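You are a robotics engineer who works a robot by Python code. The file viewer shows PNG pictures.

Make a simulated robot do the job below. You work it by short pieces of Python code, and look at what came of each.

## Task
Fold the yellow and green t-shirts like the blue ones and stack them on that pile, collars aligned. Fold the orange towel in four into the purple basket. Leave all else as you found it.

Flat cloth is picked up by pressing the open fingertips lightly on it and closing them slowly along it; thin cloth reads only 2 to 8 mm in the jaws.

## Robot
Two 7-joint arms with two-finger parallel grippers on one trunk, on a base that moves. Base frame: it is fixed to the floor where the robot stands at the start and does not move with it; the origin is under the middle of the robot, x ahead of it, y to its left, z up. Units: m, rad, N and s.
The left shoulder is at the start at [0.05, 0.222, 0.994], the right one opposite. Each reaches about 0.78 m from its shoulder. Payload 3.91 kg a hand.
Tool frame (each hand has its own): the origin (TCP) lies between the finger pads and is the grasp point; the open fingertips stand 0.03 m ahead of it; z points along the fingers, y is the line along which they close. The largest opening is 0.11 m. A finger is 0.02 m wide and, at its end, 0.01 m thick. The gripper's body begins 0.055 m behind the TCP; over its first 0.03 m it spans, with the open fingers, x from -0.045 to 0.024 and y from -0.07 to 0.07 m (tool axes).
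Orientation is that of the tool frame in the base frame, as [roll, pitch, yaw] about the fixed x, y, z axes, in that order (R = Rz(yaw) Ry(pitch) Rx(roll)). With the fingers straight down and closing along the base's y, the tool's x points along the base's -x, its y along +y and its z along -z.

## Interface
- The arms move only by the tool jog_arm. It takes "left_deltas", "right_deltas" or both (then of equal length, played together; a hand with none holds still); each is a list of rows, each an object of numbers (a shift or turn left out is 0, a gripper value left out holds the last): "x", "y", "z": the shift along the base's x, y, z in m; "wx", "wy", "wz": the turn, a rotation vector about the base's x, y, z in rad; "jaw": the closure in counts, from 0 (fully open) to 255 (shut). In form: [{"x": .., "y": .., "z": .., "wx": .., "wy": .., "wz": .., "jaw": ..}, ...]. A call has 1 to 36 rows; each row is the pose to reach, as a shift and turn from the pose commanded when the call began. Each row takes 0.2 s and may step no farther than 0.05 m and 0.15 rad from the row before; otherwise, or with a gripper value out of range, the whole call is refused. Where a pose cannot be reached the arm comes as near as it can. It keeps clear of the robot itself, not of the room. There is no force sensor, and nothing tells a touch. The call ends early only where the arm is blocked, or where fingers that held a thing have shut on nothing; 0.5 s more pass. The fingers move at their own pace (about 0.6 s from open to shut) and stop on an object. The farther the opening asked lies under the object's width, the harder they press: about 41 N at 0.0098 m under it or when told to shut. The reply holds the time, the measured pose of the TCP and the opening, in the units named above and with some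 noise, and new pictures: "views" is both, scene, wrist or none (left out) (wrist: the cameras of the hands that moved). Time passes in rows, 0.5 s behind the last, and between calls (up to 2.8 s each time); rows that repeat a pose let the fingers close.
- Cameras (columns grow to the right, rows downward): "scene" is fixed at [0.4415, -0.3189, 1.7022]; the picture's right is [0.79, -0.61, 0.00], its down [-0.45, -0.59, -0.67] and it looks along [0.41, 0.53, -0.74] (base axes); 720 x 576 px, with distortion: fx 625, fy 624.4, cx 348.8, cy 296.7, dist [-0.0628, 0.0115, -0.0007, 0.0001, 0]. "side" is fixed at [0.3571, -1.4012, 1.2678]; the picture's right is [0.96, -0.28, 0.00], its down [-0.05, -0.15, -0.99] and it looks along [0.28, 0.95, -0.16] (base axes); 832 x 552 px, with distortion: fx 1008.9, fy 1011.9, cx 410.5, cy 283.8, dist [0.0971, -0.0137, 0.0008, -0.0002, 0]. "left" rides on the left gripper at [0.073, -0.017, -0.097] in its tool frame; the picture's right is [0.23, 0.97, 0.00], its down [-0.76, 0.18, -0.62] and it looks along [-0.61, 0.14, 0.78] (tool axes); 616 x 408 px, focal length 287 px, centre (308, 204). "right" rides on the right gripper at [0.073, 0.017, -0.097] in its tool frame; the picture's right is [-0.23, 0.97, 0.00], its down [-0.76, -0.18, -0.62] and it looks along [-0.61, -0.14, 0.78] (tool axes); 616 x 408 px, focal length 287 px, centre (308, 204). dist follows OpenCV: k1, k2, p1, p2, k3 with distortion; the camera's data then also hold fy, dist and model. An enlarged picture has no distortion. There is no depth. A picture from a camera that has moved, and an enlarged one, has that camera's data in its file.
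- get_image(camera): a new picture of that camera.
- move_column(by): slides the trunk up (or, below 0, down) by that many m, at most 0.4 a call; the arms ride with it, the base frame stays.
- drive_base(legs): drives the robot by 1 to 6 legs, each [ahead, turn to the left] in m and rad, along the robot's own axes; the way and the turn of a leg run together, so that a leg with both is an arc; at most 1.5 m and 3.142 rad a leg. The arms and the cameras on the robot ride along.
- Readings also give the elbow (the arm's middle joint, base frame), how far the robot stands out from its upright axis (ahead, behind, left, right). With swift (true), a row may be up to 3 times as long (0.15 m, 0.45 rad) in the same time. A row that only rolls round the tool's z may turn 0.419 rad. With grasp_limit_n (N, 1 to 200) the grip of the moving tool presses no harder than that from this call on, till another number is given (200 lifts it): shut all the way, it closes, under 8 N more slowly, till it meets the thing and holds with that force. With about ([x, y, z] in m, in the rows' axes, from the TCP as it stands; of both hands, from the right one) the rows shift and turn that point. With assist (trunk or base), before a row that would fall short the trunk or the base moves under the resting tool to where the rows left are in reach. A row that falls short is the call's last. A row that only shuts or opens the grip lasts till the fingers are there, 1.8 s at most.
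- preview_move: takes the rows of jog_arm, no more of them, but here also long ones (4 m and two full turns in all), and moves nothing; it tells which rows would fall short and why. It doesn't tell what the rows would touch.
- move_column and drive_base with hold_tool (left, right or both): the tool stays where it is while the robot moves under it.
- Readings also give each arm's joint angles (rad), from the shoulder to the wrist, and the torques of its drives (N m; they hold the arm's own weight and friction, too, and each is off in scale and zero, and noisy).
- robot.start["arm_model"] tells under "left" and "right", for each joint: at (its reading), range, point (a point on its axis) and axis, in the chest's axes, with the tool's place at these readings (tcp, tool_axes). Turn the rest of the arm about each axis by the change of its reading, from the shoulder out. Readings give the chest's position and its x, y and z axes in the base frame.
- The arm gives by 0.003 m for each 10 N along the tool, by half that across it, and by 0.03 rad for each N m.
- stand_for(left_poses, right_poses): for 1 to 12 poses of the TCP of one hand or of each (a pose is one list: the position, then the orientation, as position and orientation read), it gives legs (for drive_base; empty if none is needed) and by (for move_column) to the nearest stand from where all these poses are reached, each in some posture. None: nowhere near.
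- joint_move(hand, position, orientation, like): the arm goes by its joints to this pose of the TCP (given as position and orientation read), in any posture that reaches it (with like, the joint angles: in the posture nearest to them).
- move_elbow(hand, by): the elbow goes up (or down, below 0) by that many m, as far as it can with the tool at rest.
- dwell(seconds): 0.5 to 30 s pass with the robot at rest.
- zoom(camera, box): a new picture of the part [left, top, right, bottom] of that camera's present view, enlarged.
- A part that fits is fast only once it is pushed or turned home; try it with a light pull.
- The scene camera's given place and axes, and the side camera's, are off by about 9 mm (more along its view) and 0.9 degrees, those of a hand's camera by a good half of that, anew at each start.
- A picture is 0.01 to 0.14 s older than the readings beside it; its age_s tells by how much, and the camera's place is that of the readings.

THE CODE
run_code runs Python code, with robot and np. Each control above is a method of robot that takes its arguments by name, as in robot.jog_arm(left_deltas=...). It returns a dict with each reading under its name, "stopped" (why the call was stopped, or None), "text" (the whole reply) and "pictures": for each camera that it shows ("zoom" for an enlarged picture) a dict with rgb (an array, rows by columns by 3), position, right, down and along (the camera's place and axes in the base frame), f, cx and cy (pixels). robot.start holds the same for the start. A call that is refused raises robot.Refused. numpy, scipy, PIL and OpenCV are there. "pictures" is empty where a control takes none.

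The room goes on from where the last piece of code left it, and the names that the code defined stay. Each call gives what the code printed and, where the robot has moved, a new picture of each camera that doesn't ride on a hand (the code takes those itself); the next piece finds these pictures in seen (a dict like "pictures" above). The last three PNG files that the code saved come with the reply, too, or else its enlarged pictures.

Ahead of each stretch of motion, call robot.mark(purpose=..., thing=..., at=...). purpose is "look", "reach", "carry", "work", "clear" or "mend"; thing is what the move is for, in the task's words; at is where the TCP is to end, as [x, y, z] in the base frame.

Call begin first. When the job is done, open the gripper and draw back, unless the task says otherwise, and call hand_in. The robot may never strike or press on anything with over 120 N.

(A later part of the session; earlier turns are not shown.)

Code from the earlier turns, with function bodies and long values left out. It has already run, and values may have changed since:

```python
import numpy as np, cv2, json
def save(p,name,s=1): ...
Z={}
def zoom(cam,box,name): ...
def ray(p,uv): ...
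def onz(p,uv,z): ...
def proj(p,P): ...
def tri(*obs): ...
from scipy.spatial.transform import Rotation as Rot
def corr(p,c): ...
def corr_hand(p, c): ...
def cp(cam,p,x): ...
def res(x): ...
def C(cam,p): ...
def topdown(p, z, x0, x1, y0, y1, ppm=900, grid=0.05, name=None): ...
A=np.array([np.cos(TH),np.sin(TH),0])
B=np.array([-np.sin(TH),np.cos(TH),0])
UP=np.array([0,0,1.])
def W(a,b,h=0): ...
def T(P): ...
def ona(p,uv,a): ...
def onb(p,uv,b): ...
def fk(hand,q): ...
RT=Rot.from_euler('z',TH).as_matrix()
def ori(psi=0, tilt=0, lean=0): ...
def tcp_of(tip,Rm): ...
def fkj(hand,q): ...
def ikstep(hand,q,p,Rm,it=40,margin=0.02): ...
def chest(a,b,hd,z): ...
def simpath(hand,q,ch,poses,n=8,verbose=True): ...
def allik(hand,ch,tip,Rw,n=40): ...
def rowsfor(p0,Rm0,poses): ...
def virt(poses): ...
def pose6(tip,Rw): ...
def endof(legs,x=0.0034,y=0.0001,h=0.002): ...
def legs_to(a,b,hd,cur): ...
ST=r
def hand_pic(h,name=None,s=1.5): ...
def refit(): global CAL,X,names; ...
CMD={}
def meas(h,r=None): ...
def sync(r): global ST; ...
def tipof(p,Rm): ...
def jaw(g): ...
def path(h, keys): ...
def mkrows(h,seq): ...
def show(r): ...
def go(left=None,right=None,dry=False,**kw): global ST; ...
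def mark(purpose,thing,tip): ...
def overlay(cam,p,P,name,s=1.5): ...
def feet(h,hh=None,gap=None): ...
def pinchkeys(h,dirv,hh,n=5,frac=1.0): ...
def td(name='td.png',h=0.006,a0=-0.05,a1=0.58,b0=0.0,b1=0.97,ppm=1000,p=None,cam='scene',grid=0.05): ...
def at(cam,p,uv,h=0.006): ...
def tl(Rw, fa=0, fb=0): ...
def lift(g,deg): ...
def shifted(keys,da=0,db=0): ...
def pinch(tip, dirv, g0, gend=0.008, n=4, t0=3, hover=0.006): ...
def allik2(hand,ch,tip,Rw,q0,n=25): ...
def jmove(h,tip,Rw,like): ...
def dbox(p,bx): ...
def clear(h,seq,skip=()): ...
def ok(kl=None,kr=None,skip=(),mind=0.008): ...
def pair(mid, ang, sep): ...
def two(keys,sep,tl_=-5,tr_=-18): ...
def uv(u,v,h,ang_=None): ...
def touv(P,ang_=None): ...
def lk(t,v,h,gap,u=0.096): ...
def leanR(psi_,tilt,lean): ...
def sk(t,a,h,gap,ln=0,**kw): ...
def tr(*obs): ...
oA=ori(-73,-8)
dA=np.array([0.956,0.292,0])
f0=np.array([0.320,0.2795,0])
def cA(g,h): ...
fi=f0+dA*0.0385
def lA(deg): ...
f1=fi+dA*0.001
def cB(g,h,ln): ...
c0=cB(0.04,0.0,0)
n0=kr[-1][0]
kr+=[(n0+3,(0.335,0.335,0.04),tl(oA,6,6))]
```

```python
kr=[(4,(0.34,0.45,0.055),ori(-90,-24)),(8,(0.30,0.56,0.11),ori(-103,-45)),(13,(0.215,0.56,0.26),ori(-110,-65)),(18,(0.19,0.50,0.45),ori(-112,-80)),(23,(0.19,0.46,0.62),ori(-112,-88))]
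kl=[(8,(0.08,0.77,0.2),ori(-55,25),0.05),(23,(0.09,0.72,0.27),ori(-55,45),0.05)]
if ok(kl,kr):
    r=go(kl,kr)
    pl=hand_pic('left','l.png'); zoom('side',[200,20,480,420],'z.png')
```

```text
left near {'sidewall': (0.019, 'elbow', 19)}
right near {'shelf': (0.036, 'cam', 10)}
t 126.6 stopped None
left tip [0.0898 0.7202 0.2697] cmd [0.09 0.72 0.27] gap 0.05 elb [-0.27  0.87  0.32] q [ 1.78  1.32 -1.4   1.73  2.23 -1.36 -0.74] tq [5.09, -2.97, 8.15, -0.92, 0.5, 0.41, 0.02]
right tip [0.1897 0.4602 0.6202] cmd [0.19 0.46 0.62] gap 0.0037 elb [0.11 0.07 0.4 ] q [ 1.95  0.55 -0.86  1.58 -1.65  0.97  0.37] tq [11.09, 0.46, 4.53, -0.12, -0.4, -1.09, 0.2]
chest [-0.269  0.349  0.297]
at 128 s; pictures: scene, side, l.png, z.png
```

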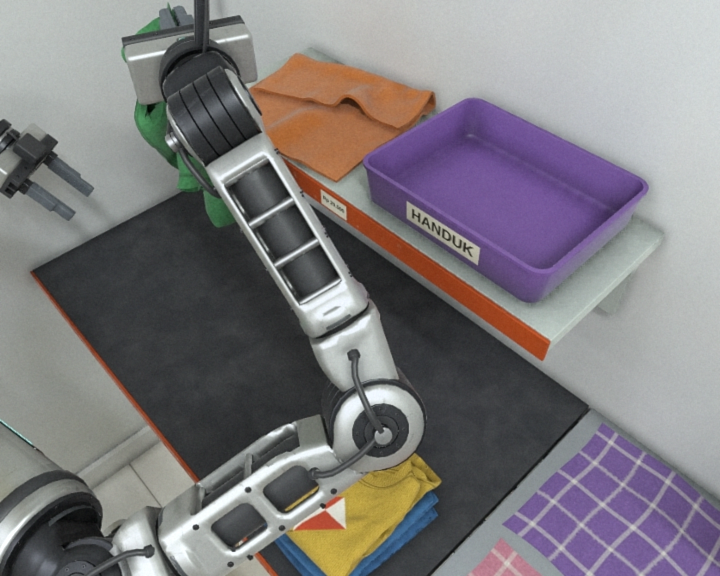

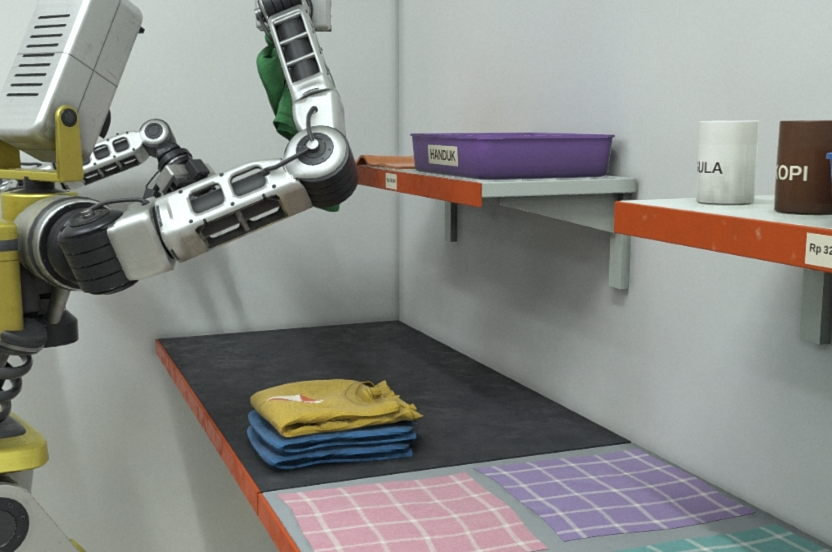

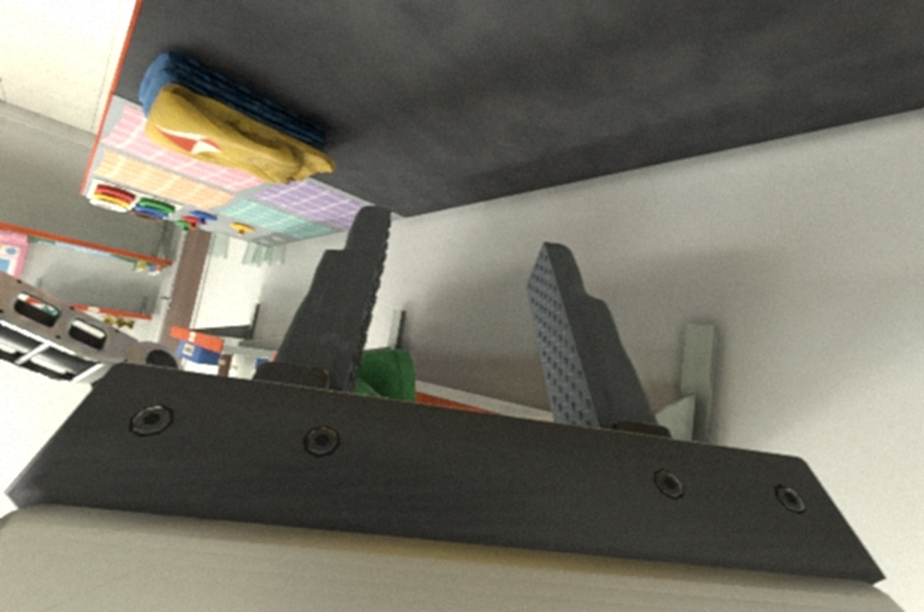

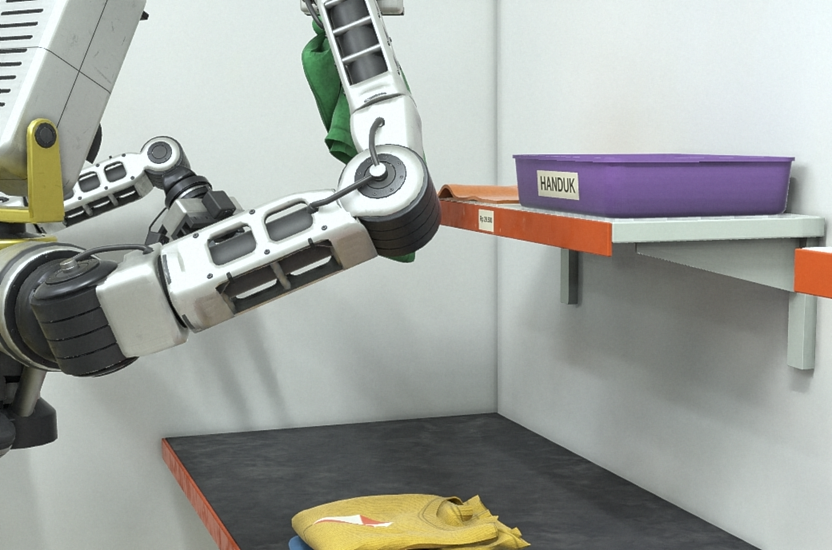

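```python
pr=hand_pic('right','r.png'); zoom('scene',[100,0,280,240],'zc.png'); zoom('side',[230,0,380,220],'z.png');
```

```text
at 128 s; pictures: r.png, zc.png, z.png
```

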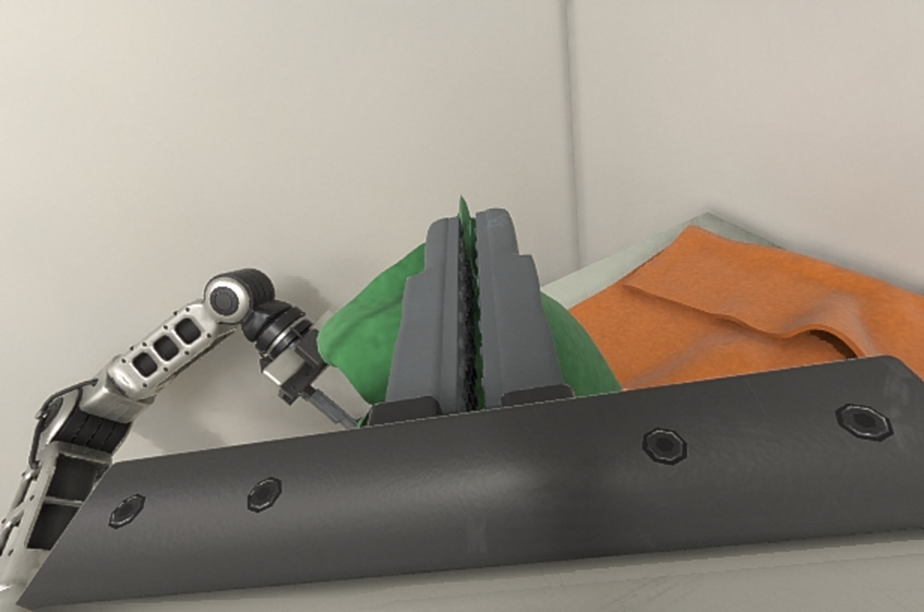

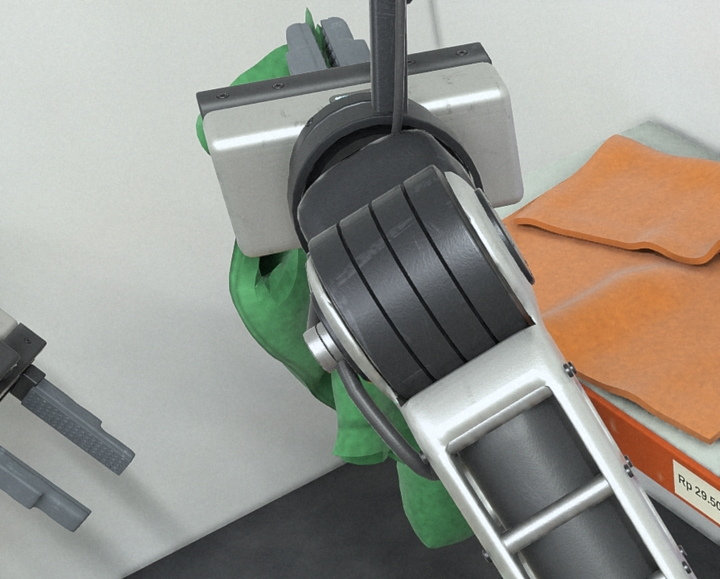

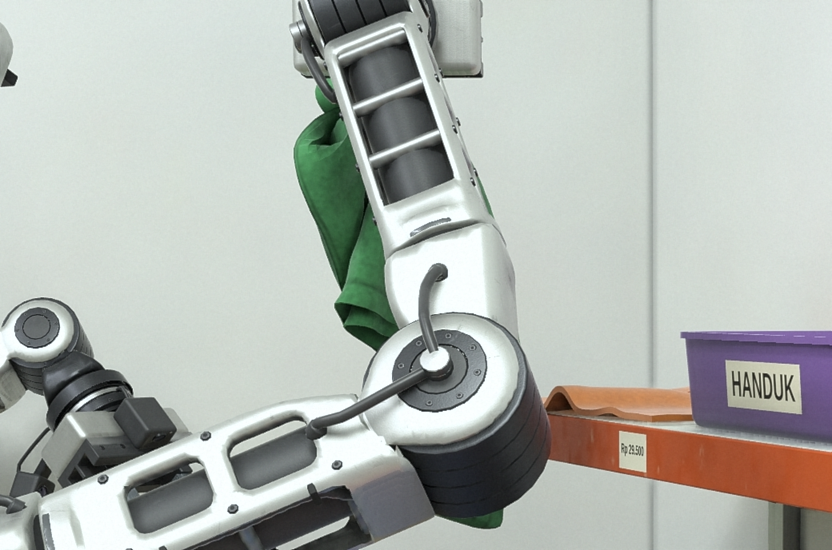

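```python
mark('reach','green t-shirt',(0.10,0.66,0.33))
kl=[(6,(0.10,0.665,0.335),ori(-62,84),0.05)]
if ok(kl):
    r=go(kl)
    pl=hand_pic('left'); save(pl['rgb'][::-1,::-1],'l.png',1.7)
```

```text
left near {'sidewall': (0.018, 'elbow', 4)}
t 129.7 stopped None
left tip [0.0995 0.6647 0.335 ] cmd [0.1   0.665 0.335] gap 0.05 elb [-0.28  0.87  0.29] q [ 1.33  1.38 -1.09  1.78  2.86 -1.01 -1.21] tq [5.5, 1.73, 8.04, -0.97, 0.74, 0.32, 0.07]
right tip [0.1895 0.46   0.6201] cmd [0.19 0.46 0.62] gap 0.0037 elb [0.1  0.07 0.41] q [ 1.96  0.56 -0.87  1.58 -1.64  0.96  0.37] tq [11.52, 0.47, 4.08, -0.05, -0.34, -1.12, 0.26]
chest [-0.269  0.349  0.297]
at 130 s; pictures: scene, side, l.png
```

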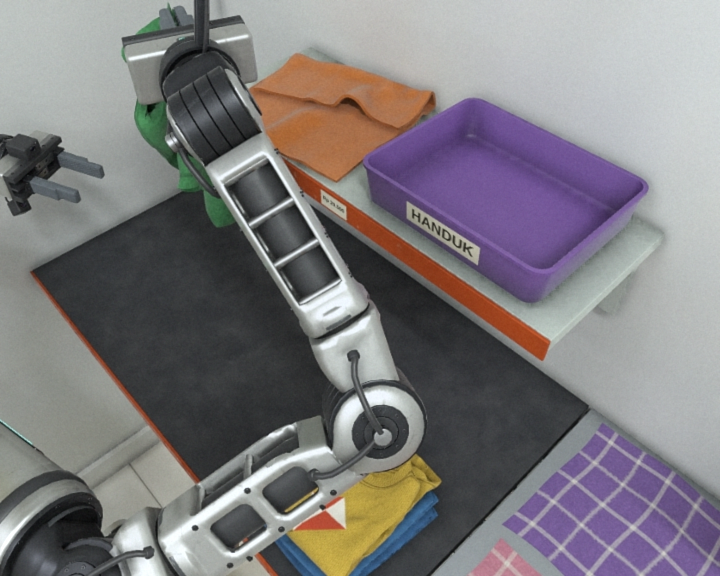

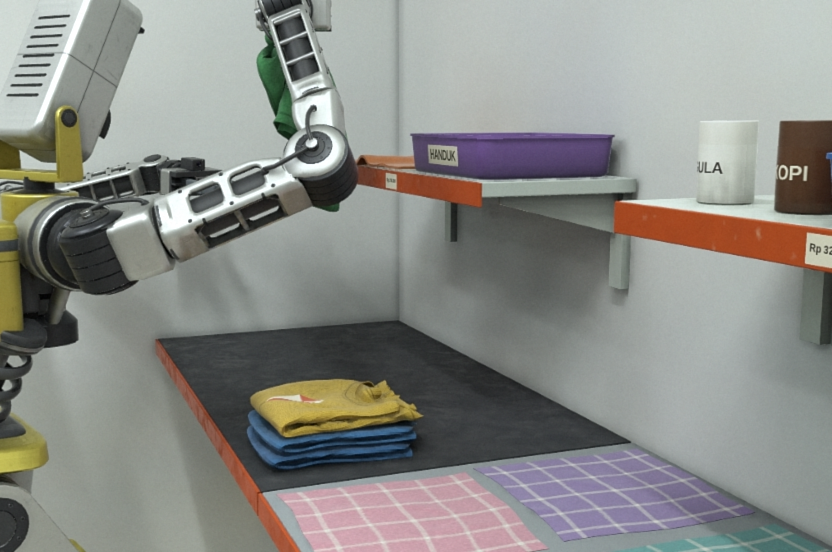

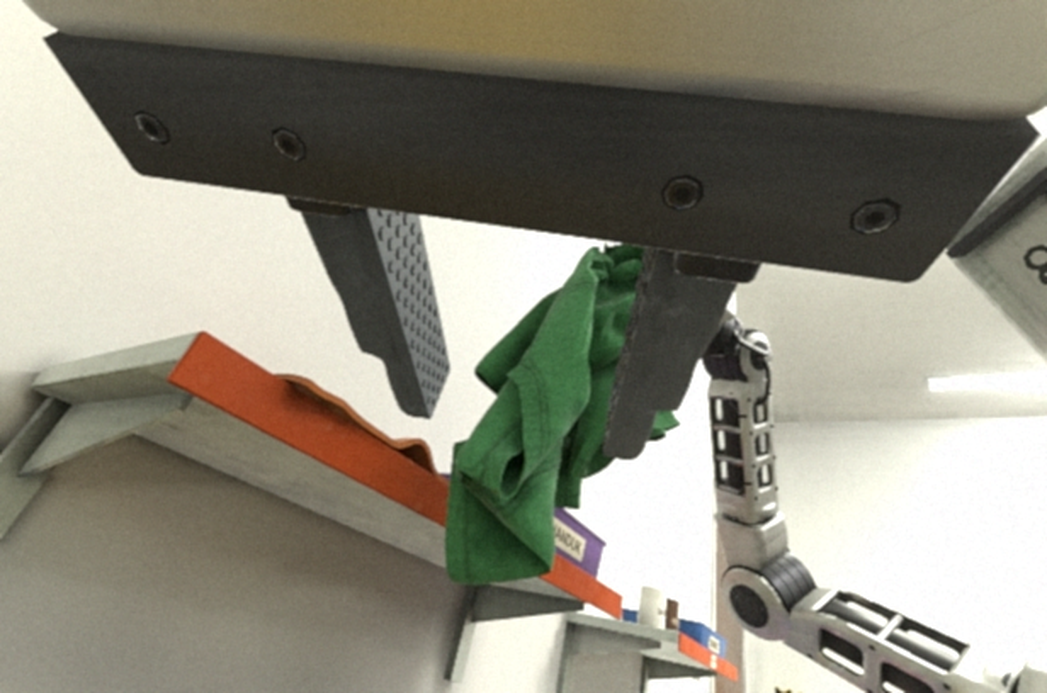

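```python
zl=zoom('left',[200,55,380,280],'zl.png'); save(zl['rgb'][::-1,::-1],'zl.png',1.6)
z2=zoom('left',[230,190,320,275],'zl2.png'); im=z2['rgb'][::-1,::-1].astype(float); save(np.clip(im*1.5,0,255).astype(np.uint8),'zl2.png',1.4)
z3=zoom('left',[260,55,370,200],'zl3.png'); im=z3['rgb'][::-1,::-1].astype(float); save(np.clip(im*1.6,0,255).astype(np.uint8),'zl3.png',1.6)
```

```text
at 131 s; pictures: zl.png, zl2.png, zl3.png
```

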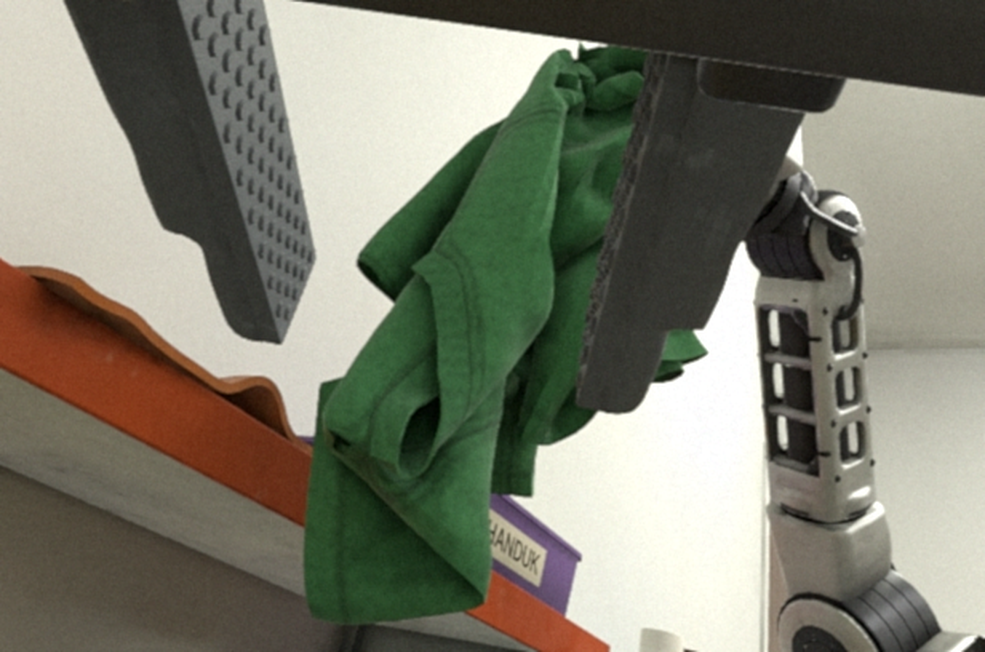

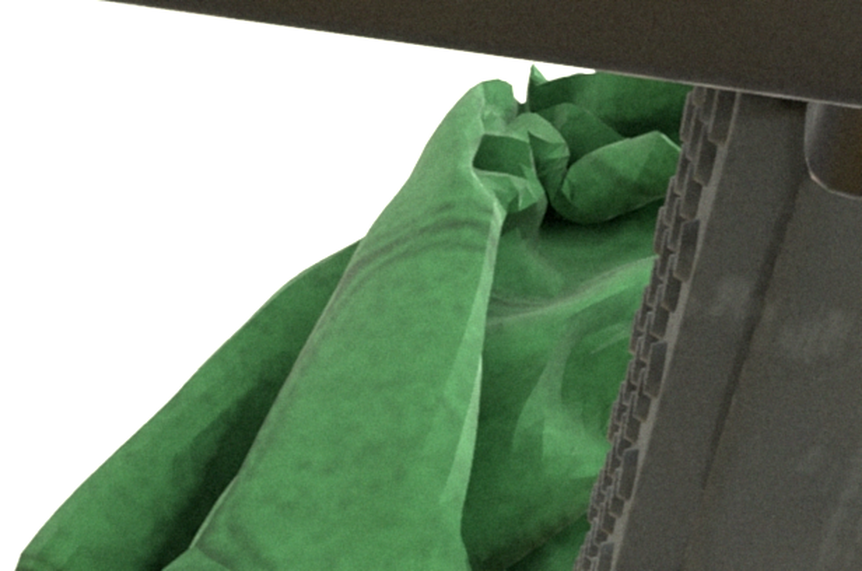

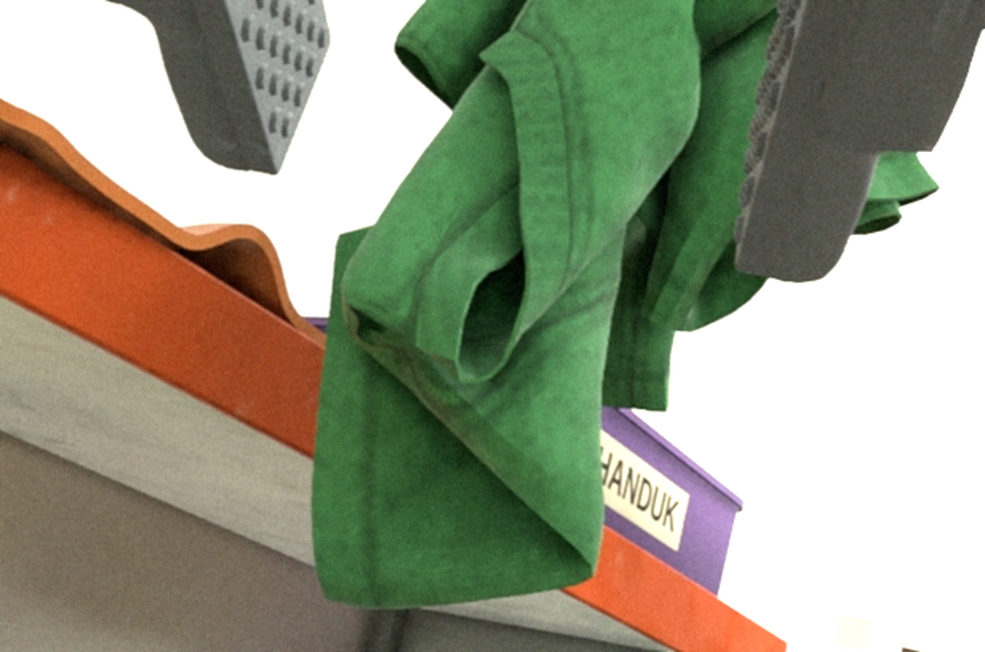

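```python
def fl(p,uv_,s): return (p['rgb'].shape[1]-1-uv_[0]/s, p['rgb'].shape[0]-1-uv_[1]/s)
zc=Z['zc.png']; zs=Z['z.png']
print(zl['rgb'].shape)
print('bottom',tr(('left',zl,fl(zl,(400,618),1.6)),('side',zs,(485,528))), tr(('left',zl,fl(zl,(485,603),1.6)),('scene',zc,(425,545))))
print('hem corner',tr(('left',zl,fl(zl,(531,495),1.6)),('scene',zc,(345,460))), tr(('left',zl,fl(zl,(531,495),1.6)),('scene',zc,(385,462))))
print('hem side',tr(('left',zl,fl(zl,(706,350),1.6)),('side',zs,(335,305))))
def nearaxis(cam,p,uv_,ab=(0.19,0.48)):
    o,d=ray(C(cam,p),uv_); o=T(o); d=np.array([d@A,d@B,d[2]]); t=((np.array(ab)-o[:2])@d[:2])/(d[:2]@d[:2]); return (o+t*d).round(3)
for n,q in dict(top=(560,55),armhole=(530,105),tipU=(415,265),tipL=(405,478),shL=(335,435),cuffU=(322,380),cuffL=(312,615),foldL=(485,600),loop=(360,262),hemc=(531,495)).items(): print(n,nearaxis('left',zl,fl(zl,q,1.6)))
```

```text
(408, 616, 3)
bottom (array([0.234, 0.449, 0.314]), [0.0039, 0.0039]) (array([0.187, 0.465, 0.326]), [0.0001, 0.0001])
hem corner (array([0.165, 0.5  , 0.368]), [0.0106, 0.0106]) (array([0.177, 0.475, 0.375]), [0.01, 0.01])
hem side (array([0.124, 0.411, 0.46 ]), [0.0006, 0.0006])
top [0.193 0.482 0.607]
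armhole [0.202 0.487 0.567]
tipU [0.229 0.51  0.455]
tipL [0.215 0.497 0.362]
shL [0.238 0.52  0.37 ]
cuffU [0.245 0.529 0.39 ]
cuffL [0.23  0.512 0.306]
foldL [0.182 0.476 0.326]
loop [0.245 0.529 0.447]
hemc [0.172 0.471 0.367]
at 131 s; pictures: none, as the robot has not moved
```

```python
mark('work','green t-shirt',(0.17,0.46,0.62))
def raw(left=None,right=None,**kw):
    # rows as (da,db,dh) shifts in table axes from the commanded pose
    global ST
    args={}
    for h,L_ in(('left',left),('right',right)):
        if L_:
            D=[d[0]*A+d[1]*B+d[2]*UP for d in L_]
            args[h+'_deltas']=[dict(x=float(d[0]),y=float(d[1]),z=float(d[2])) for d in D]
    t=robot.preview_move(**args)['text']
    if t.strip()!='every row is in reach': print(t); return None
    r=robot.jog_arm(**args,**kw); ST=r
    for h,L_ in(('left',left),('right',right)):
        if L_: d=L_[-1]; CMD[h]=(CMD[h][0]+d[0]*A+d[1]*B+d[2]*UP,CMD[h][1])
    show(r)
    if r['stopped']: print(r['text']); sync(r)
    return r
up=(-0.02,0,0.06); dn=(-0.02,0,-0.085)
r=raw(right=[up,up,dn,up,dn,up,dn,(-0.02,0,0.0)],swift=True)
pl=hand_pic('left'); save(pl['rgb'][::-1,::-1],'l.png',1.7)
```

```text
t 133.5 stopped None
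left tip [0.1   0.665 0.335] cmd [0.1   0.665 0.335] gap 0.05 elb [-0.28  0.87  0.29] q [ 1.33  1.38 -1.1   1.78  2.86 -1.01 -1.21] tq [5.37, 2.39, 8.38, -0.53, 0.81, 0.26, 0.07]
right tip [0.1697 0.4601 0.6205] cmd [0.17 0.46 0.62] gap 0.0037 elb [0.1  0.07 0.41] q [ 1.98  0.57 -0.88  1.63 -1.64  0.97  0.44] tq [11.39, 0.59, 4.57, -0.36, -0.39, -1.08, 0.29]
chest [-0.269  0.349  0.296]
at 134 s; pictures: scene, side, l.png
```

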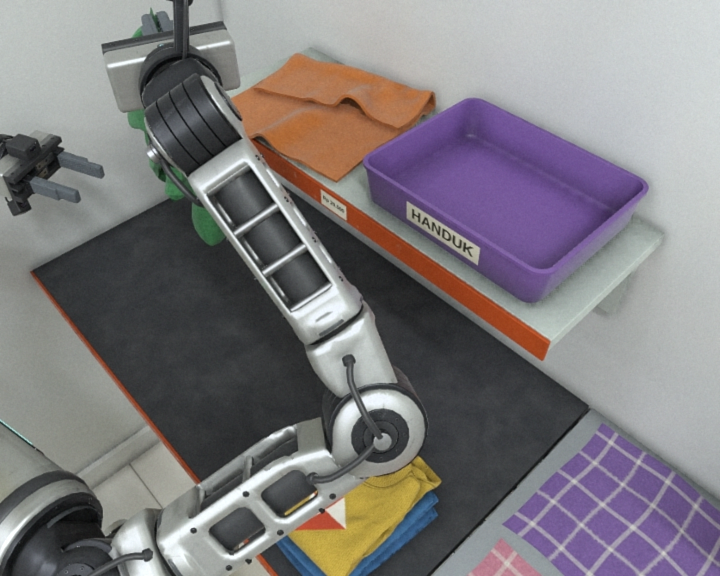

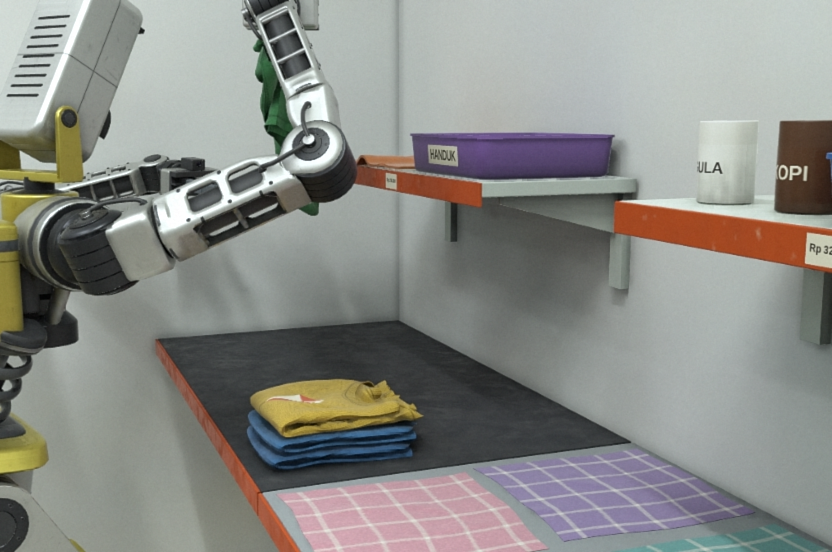

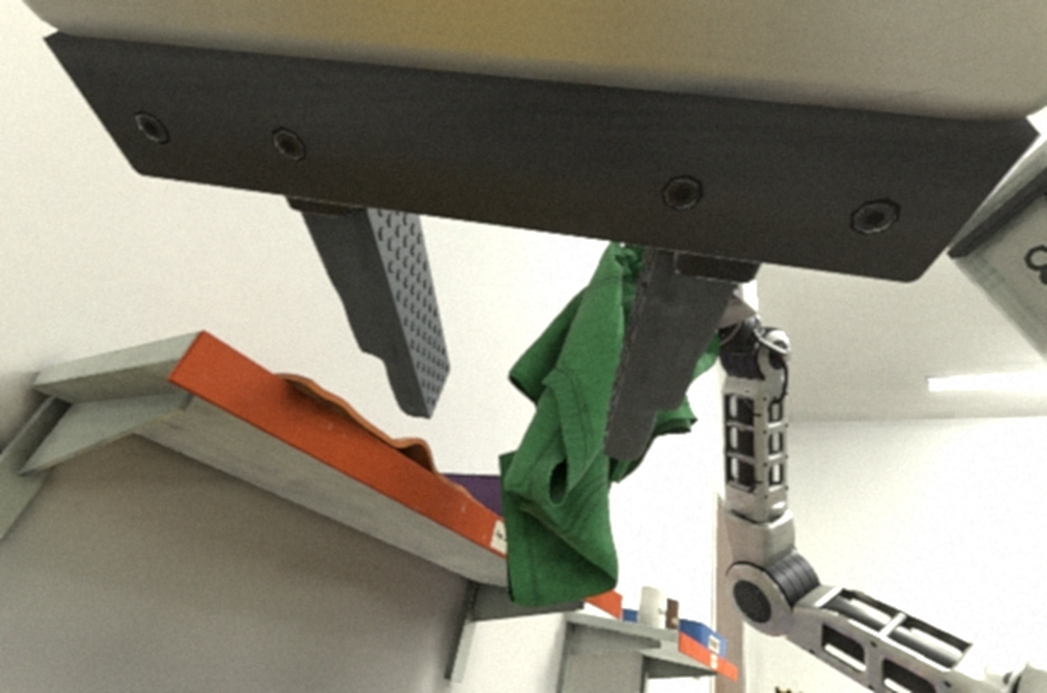

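```python
mark('reach','green t-shirt',(0.10,0.60,0.35))
kl=[(4,(0.075,0.62,0.345),ori(-55,86),0.10)]
if ok(kl):
    r=go(kl)
    pl2=hand_pic('left'); save(pl2['rgb'][::-1,::-1],'l.png',1.7)
    zl2=zoom('left',[190,70,390,290],'zl.png'); im=zl2['rgb'][::-1,::-1].astype(float); save(np.clip(im*1.5,0,255).astype(np.uint8),'zl.png',1.7)
    zs=zoom('side',[235,20,345,220],'z.png')
```

```text
left near {'sidewall': (0.019, 'elbow', 1)}
t 135.5 stopped None
left tip [0.0747 0.6197 0.3446] cmd [0.075 0.62  0.345] gap 0.1 elb [-0.32  0.87  0.3 ] q [ 1.31  1.52 -1.07  2.1   2.87 -0.69 -1.14] tq [3.61, 2.31, 7.64, -1.56, 0.7, 0.31, 0.01]
right tip [0.1697 0.46   0.6203] cmd [0.17 0.46 0.62] gap 0.0037 elb [0.1  0.07 0.41] q [ 1.98  0.57 -0.88  1.64 -1.64  0.97  0.44] tq [11.62, 0.34, 4.19, -0.67, -0.37, -1.01, 0.24]
chest [-0.269  0.349  0.297]
at 136 s; pictures: scene, side, l.png, zl.png, z.png
```

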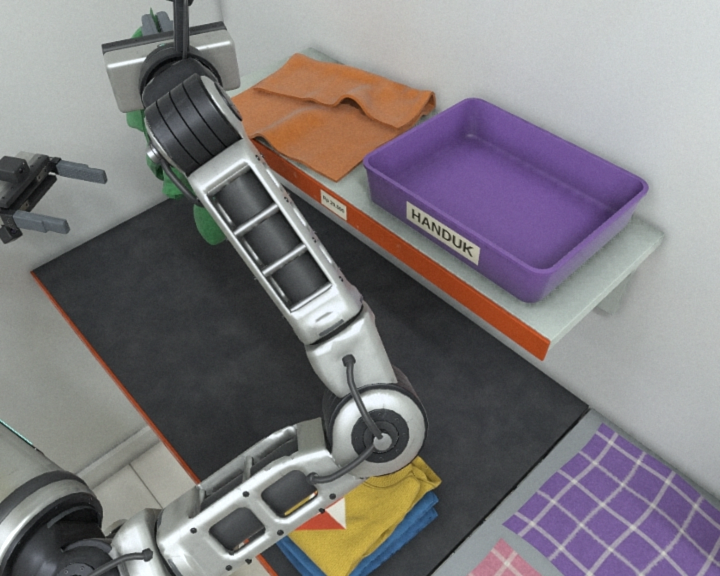

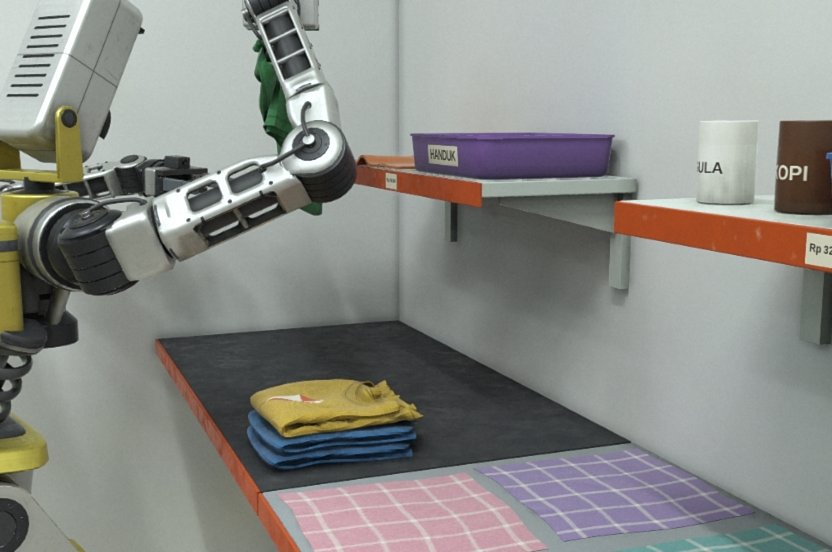

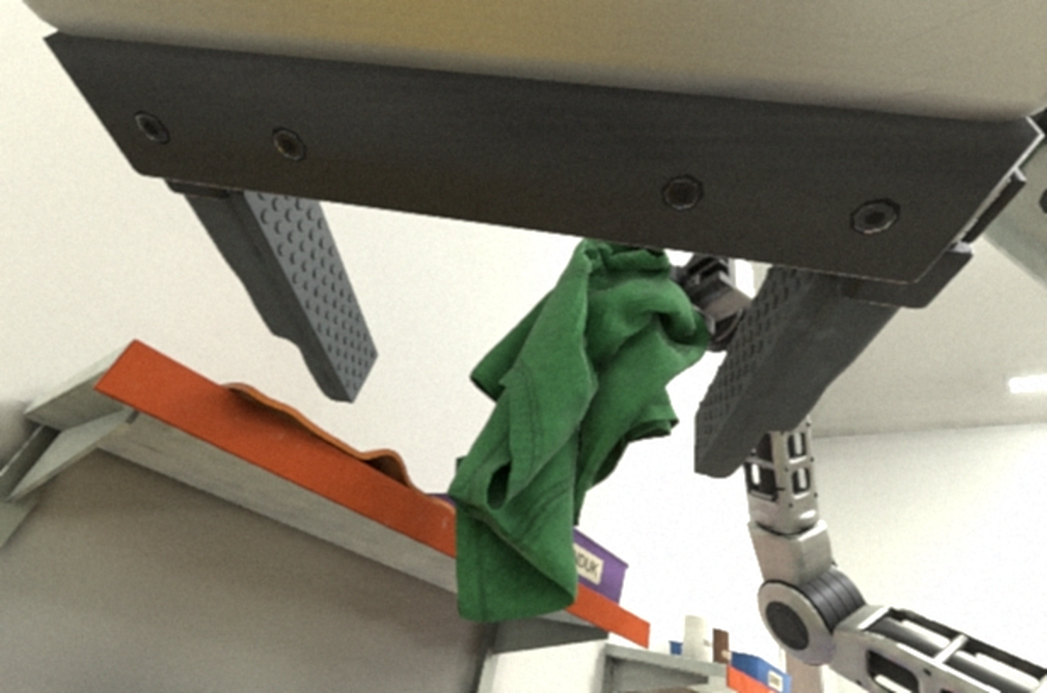

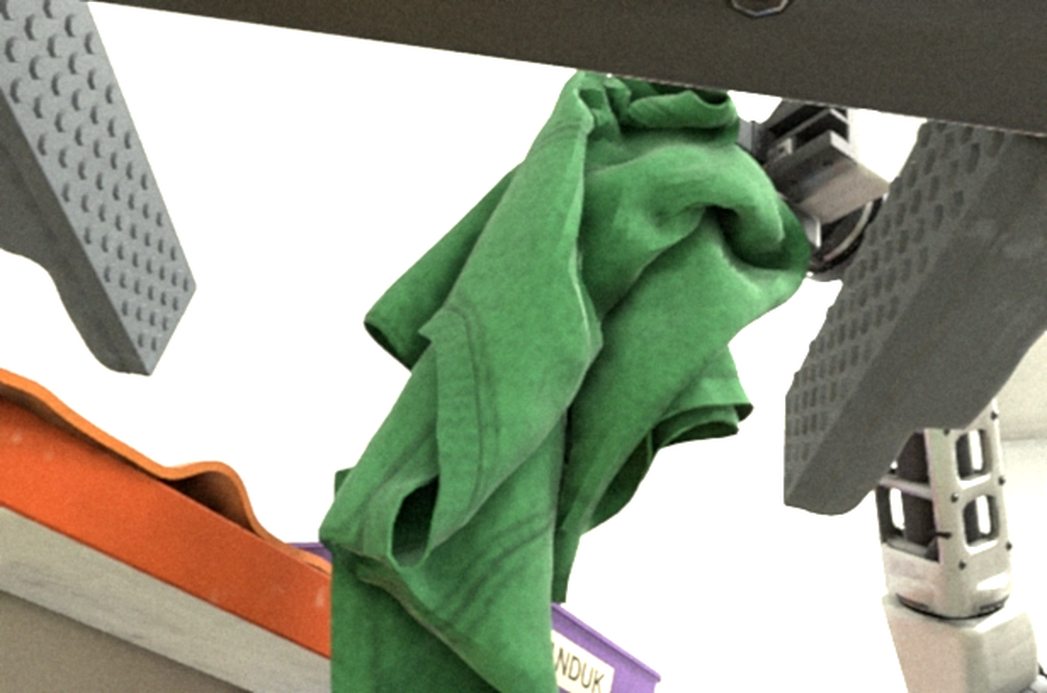

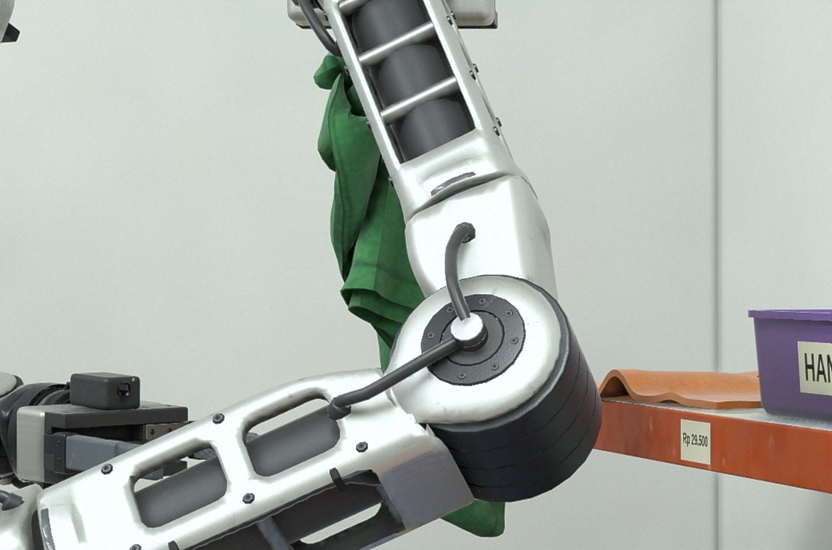

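```python
zc=zoom('scene',[160,170,250,255],'zc.png')
f1_=lambda q: fl(pl,q,1.7)
print('fold corner',tr(('left',pl,f1_((615,590))),('left',pl2,f1_((574,602)))))
print('cuff corner',tr(('left',pl,f1_((512,601))),('left',pl2,f1_((461,617)))),tr(('left',pl2,f1_((461,617))),('side',zs,(503,532))))
print('fold corner side',[onb(C('side',zs),(442,520),b_).round(3) for b_ in(0.44,0.47,0.5)])
print('collar tip',tr(('left',pl,f1_((544,383))),('left',pl2,f1_((499,379)))))
print('pleat',tr(('left',pl,f1_((697,420))),('left',pl2,f1_((678,421))),('side',zs,(342,291))))
```

```text
fold corner (array([0.136, 0.476, 0.319]), [0.0, 0.0])
cuff corner (array([0.188, 0.501, 0.301]), [0.0001, 0.0001]) (array([0.22 , 0.467, 0.304]), [0.0007, 0.0007])
fold corner side [array([0.174, 0.44 , 0.316]), array([0.182, 0.47 , 0.314]), array([0.19 , 0.5  , 0.311])]
collar tip (array([0.182, 0.529, 0.432]), [0.0002, 0.0002])
pleat (array([0.109, 0.418, 0.455]), [0.0034, 0.0015, 0.002])
at 136 s; pictures: zc.png
```

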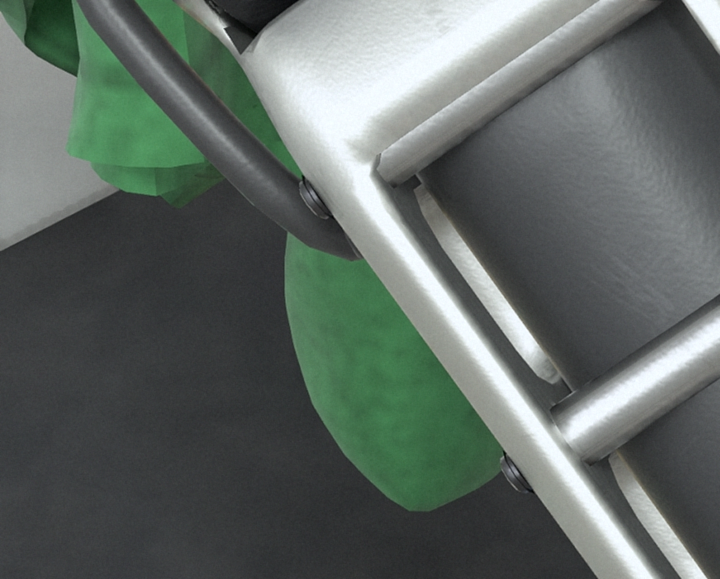

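```python
print(tr(('left',pl2,f1_((574,602))),('scene',zc,(305,390))),tr(('left',pl2,f1_((461,617))),('scene',zc,(500,460))),tr(('left',pl2,f1_((574,602))),('scene',zc,(415,510))))
oG=ori(-46,80)
kl=[(3,(0.125,0.53,0.345),oG,0.10),(6,(0.19,0.462,0.332),oG,0.10)]
mark('reach','green t-shirt',(0.19,0.46,0.30))
if ok(kl):
    r=go(kl)
    pl=hand_pic('left'); save(pl['rgb'][::-1,::-1],'l.png',1.7); zc=zoom('scene',[140,150,270,265],'zc.png')
```

```text
(array([0.154, 0.462, 0.331]), [0.0117, 0.0117]) (array([0.205, 0.475, 0.297]), [0.0077, 0.0077]) (array([0.162, 0.435, 0.326]), [0.0007, 0.0007])
left near {'sidewall': (0.018, 'elbow', 2)}
t 137.8 stopped None
left tip [0.1903 0.4615 0.3324] cmd [0.19  0.462 0.332] gap 0.1 elb [-0.14  0.84  0.31] q [ 1.61  0.87 -1.35  2.08  1.31 -0.41  0.41] tq [6.7, -0.37, 8.89, -1.1, -0.2, 0.6, 0.07]
right tip [0.1696 0.4601 0.6204] cmd [0.17 0.46 0.62] gap 0.0037 elb [0.1  0.07 0.41] q [ 1.98  0.57 -0.88  1.63 -1.64  0.97  0.44] tq [10.28, 0.36, 4.29, -0.98, -0.32, -1.06, 0.22]
chest [-0.269  0.349  0.296]
at 138 s; pictures: scene, side, l.png, zc.png
```

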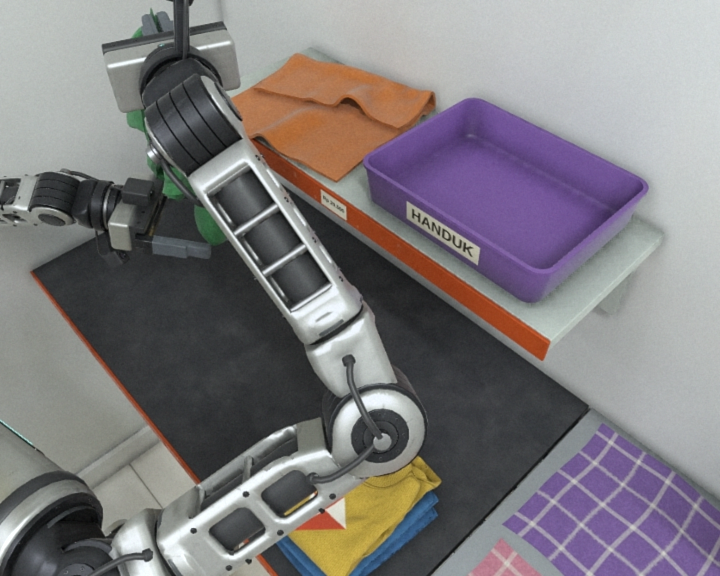

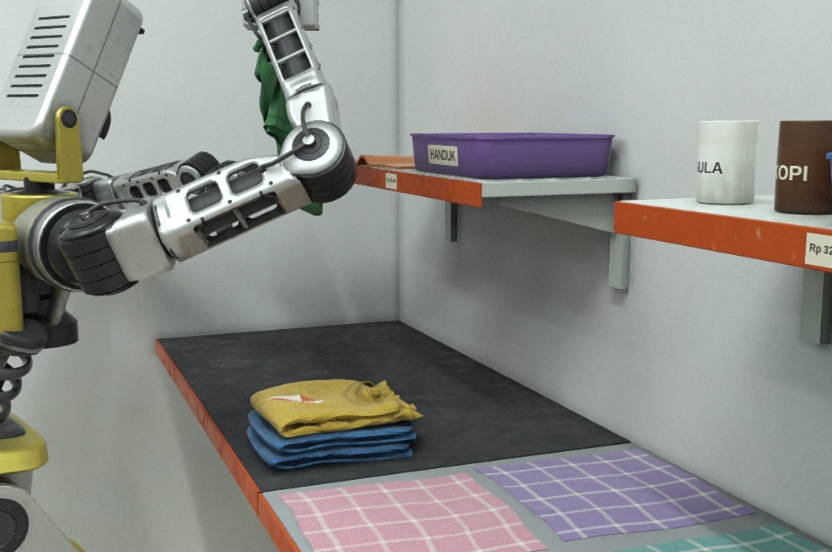

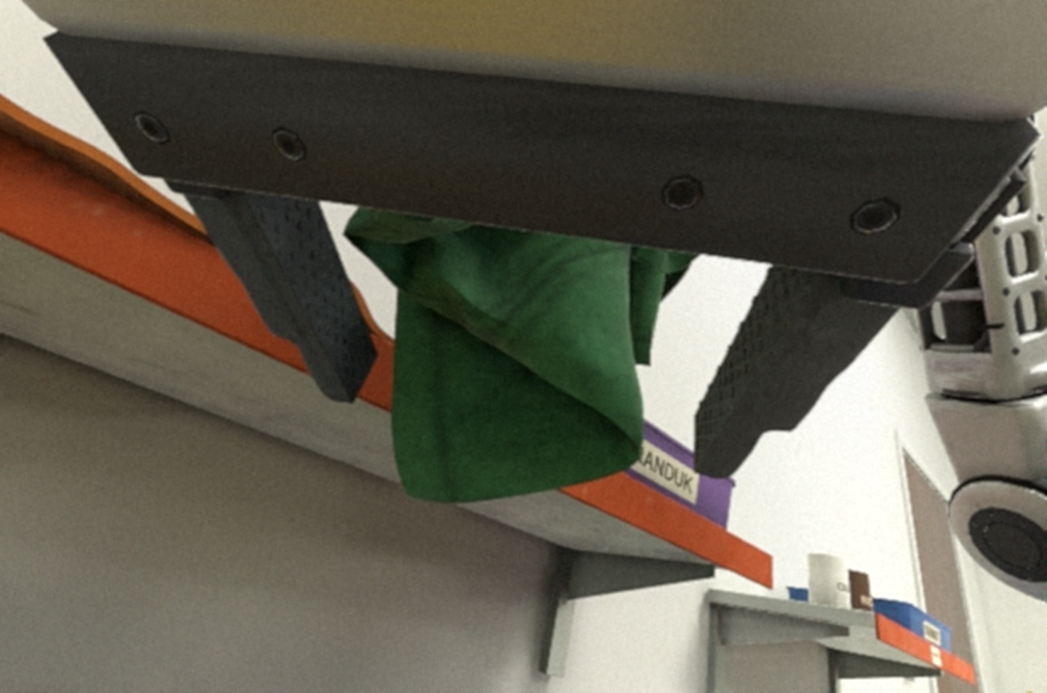

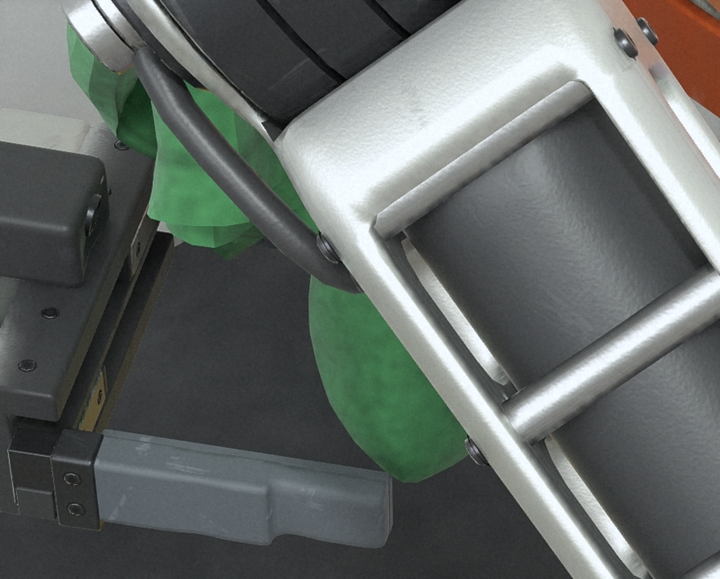

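```python
kl=[(2,(0.214,0.437,0.326),oG,0.085),(5,None,None,0.0),(6,None,None,0.0)]
if ok(kl):
    r=go(kl)
    pl=hand_pic('left'); save(pl['rgb'][::-1,::-1],'l.png',1.5)
```

```text
t 146.3 stopped None
left tip [0.2138 0.4368 0.3259] cmd [0.214 0.437 0.326] gap 0.0048 elb [-0.11  0.82  0.3 ] q [ 1.58  0.75 -1.35  2.    1.2  -0.42  0.48] tq [7.69, -0.78, 8.83, -1.12, -0.12, 0.63, -0.01]
right tip [0.1697 0.46   0.6203] cmd [0.17 0.46 0.62] gap 0.0037 elb [0.1  0.07 0.41] q [ 1.98  0.57 -0.88  1.63 -1.64  0.97  0.44] tq [10.99, 0.65, 4.15, -0.67, -0.35, -1.05, 0.24]
chest [-0.269  0.349  0.296]
at 146 s; pictures: scene, side, l.png
```

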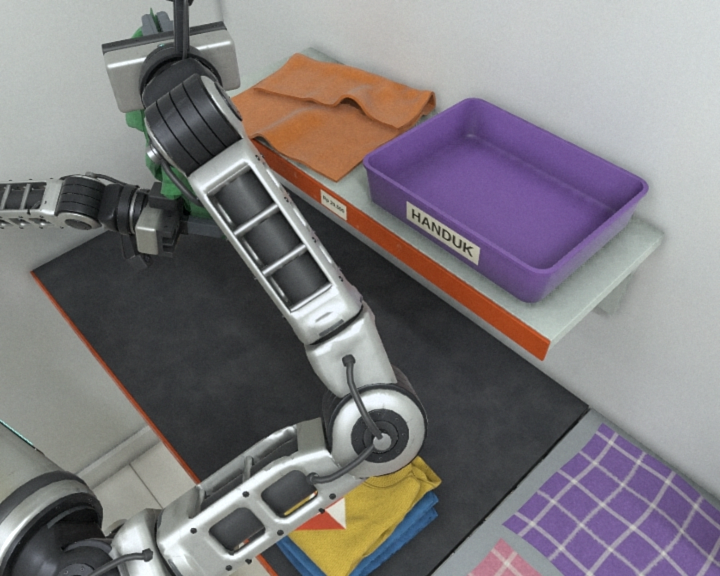

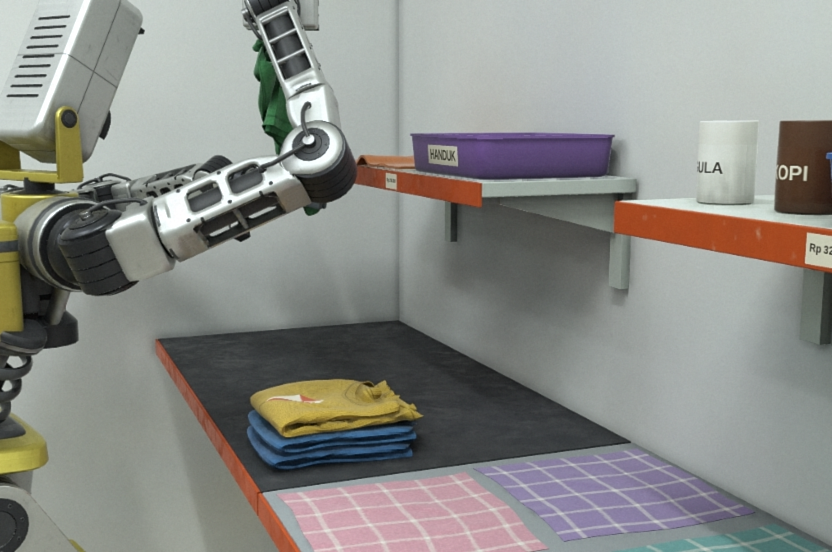

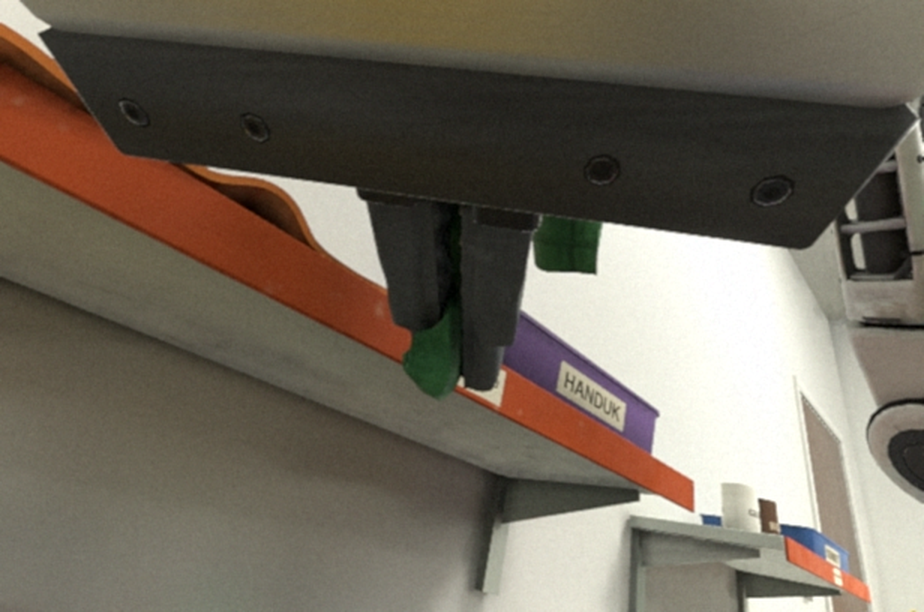

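```python
mark('work','green t-shirt',(0.17,0.63,0.48))
kl=[(5,(0.19,0.56,0.385),ori(-46,72)),(10,(0.17,0.635,0.49),ori(-46,62))]
kr=[(5,(0.17,0.40,0.56),ori(-112,-80)),(10,(0.16,0.345,0.46),ori(-115,-68))]
if ok(kl,kr):
    r=go(kl,kr)
    pl=hand_pic('left'); save(pl['rgb'][::-1,::-1],'l.png',1.5); pr=hand_pic('right','r.png'); zc=zoom('scene',[60,30,300,260],'zc.png')
```

```text
left near {'sidewall': (0.039, 'elbow', 5)}
t 149.0 stopped None
left tip [0.1697 0.633  0.4897] cmd [0.17  0.635 0.49 ] gap 0.0048 elb [-0.16  0.83  0.39] q [ 1.99  0.87 -1.13  1.4   2.13 -1.32 -0.29] tq [7.58, -0.53, 7.59, -3.48, -0.34, 0.69, 0.06]
right tip [0.1594 0.3469 0.4597] cmd [0.16  0.345 0.46 ] gap 0.0034 elb [ 0.06 -0.05  0.34] q [ 1.75  1.02 -0.81  2.04 -1.37  1.18  0.34] tq [8.49, 1.8, 4.04, -1.93, -0.52, 0.04, 0.19]
chest [-0.269  0.349  0.297]
at 151 s; pictures: scene, side, l.png, r.png, zc.png
```

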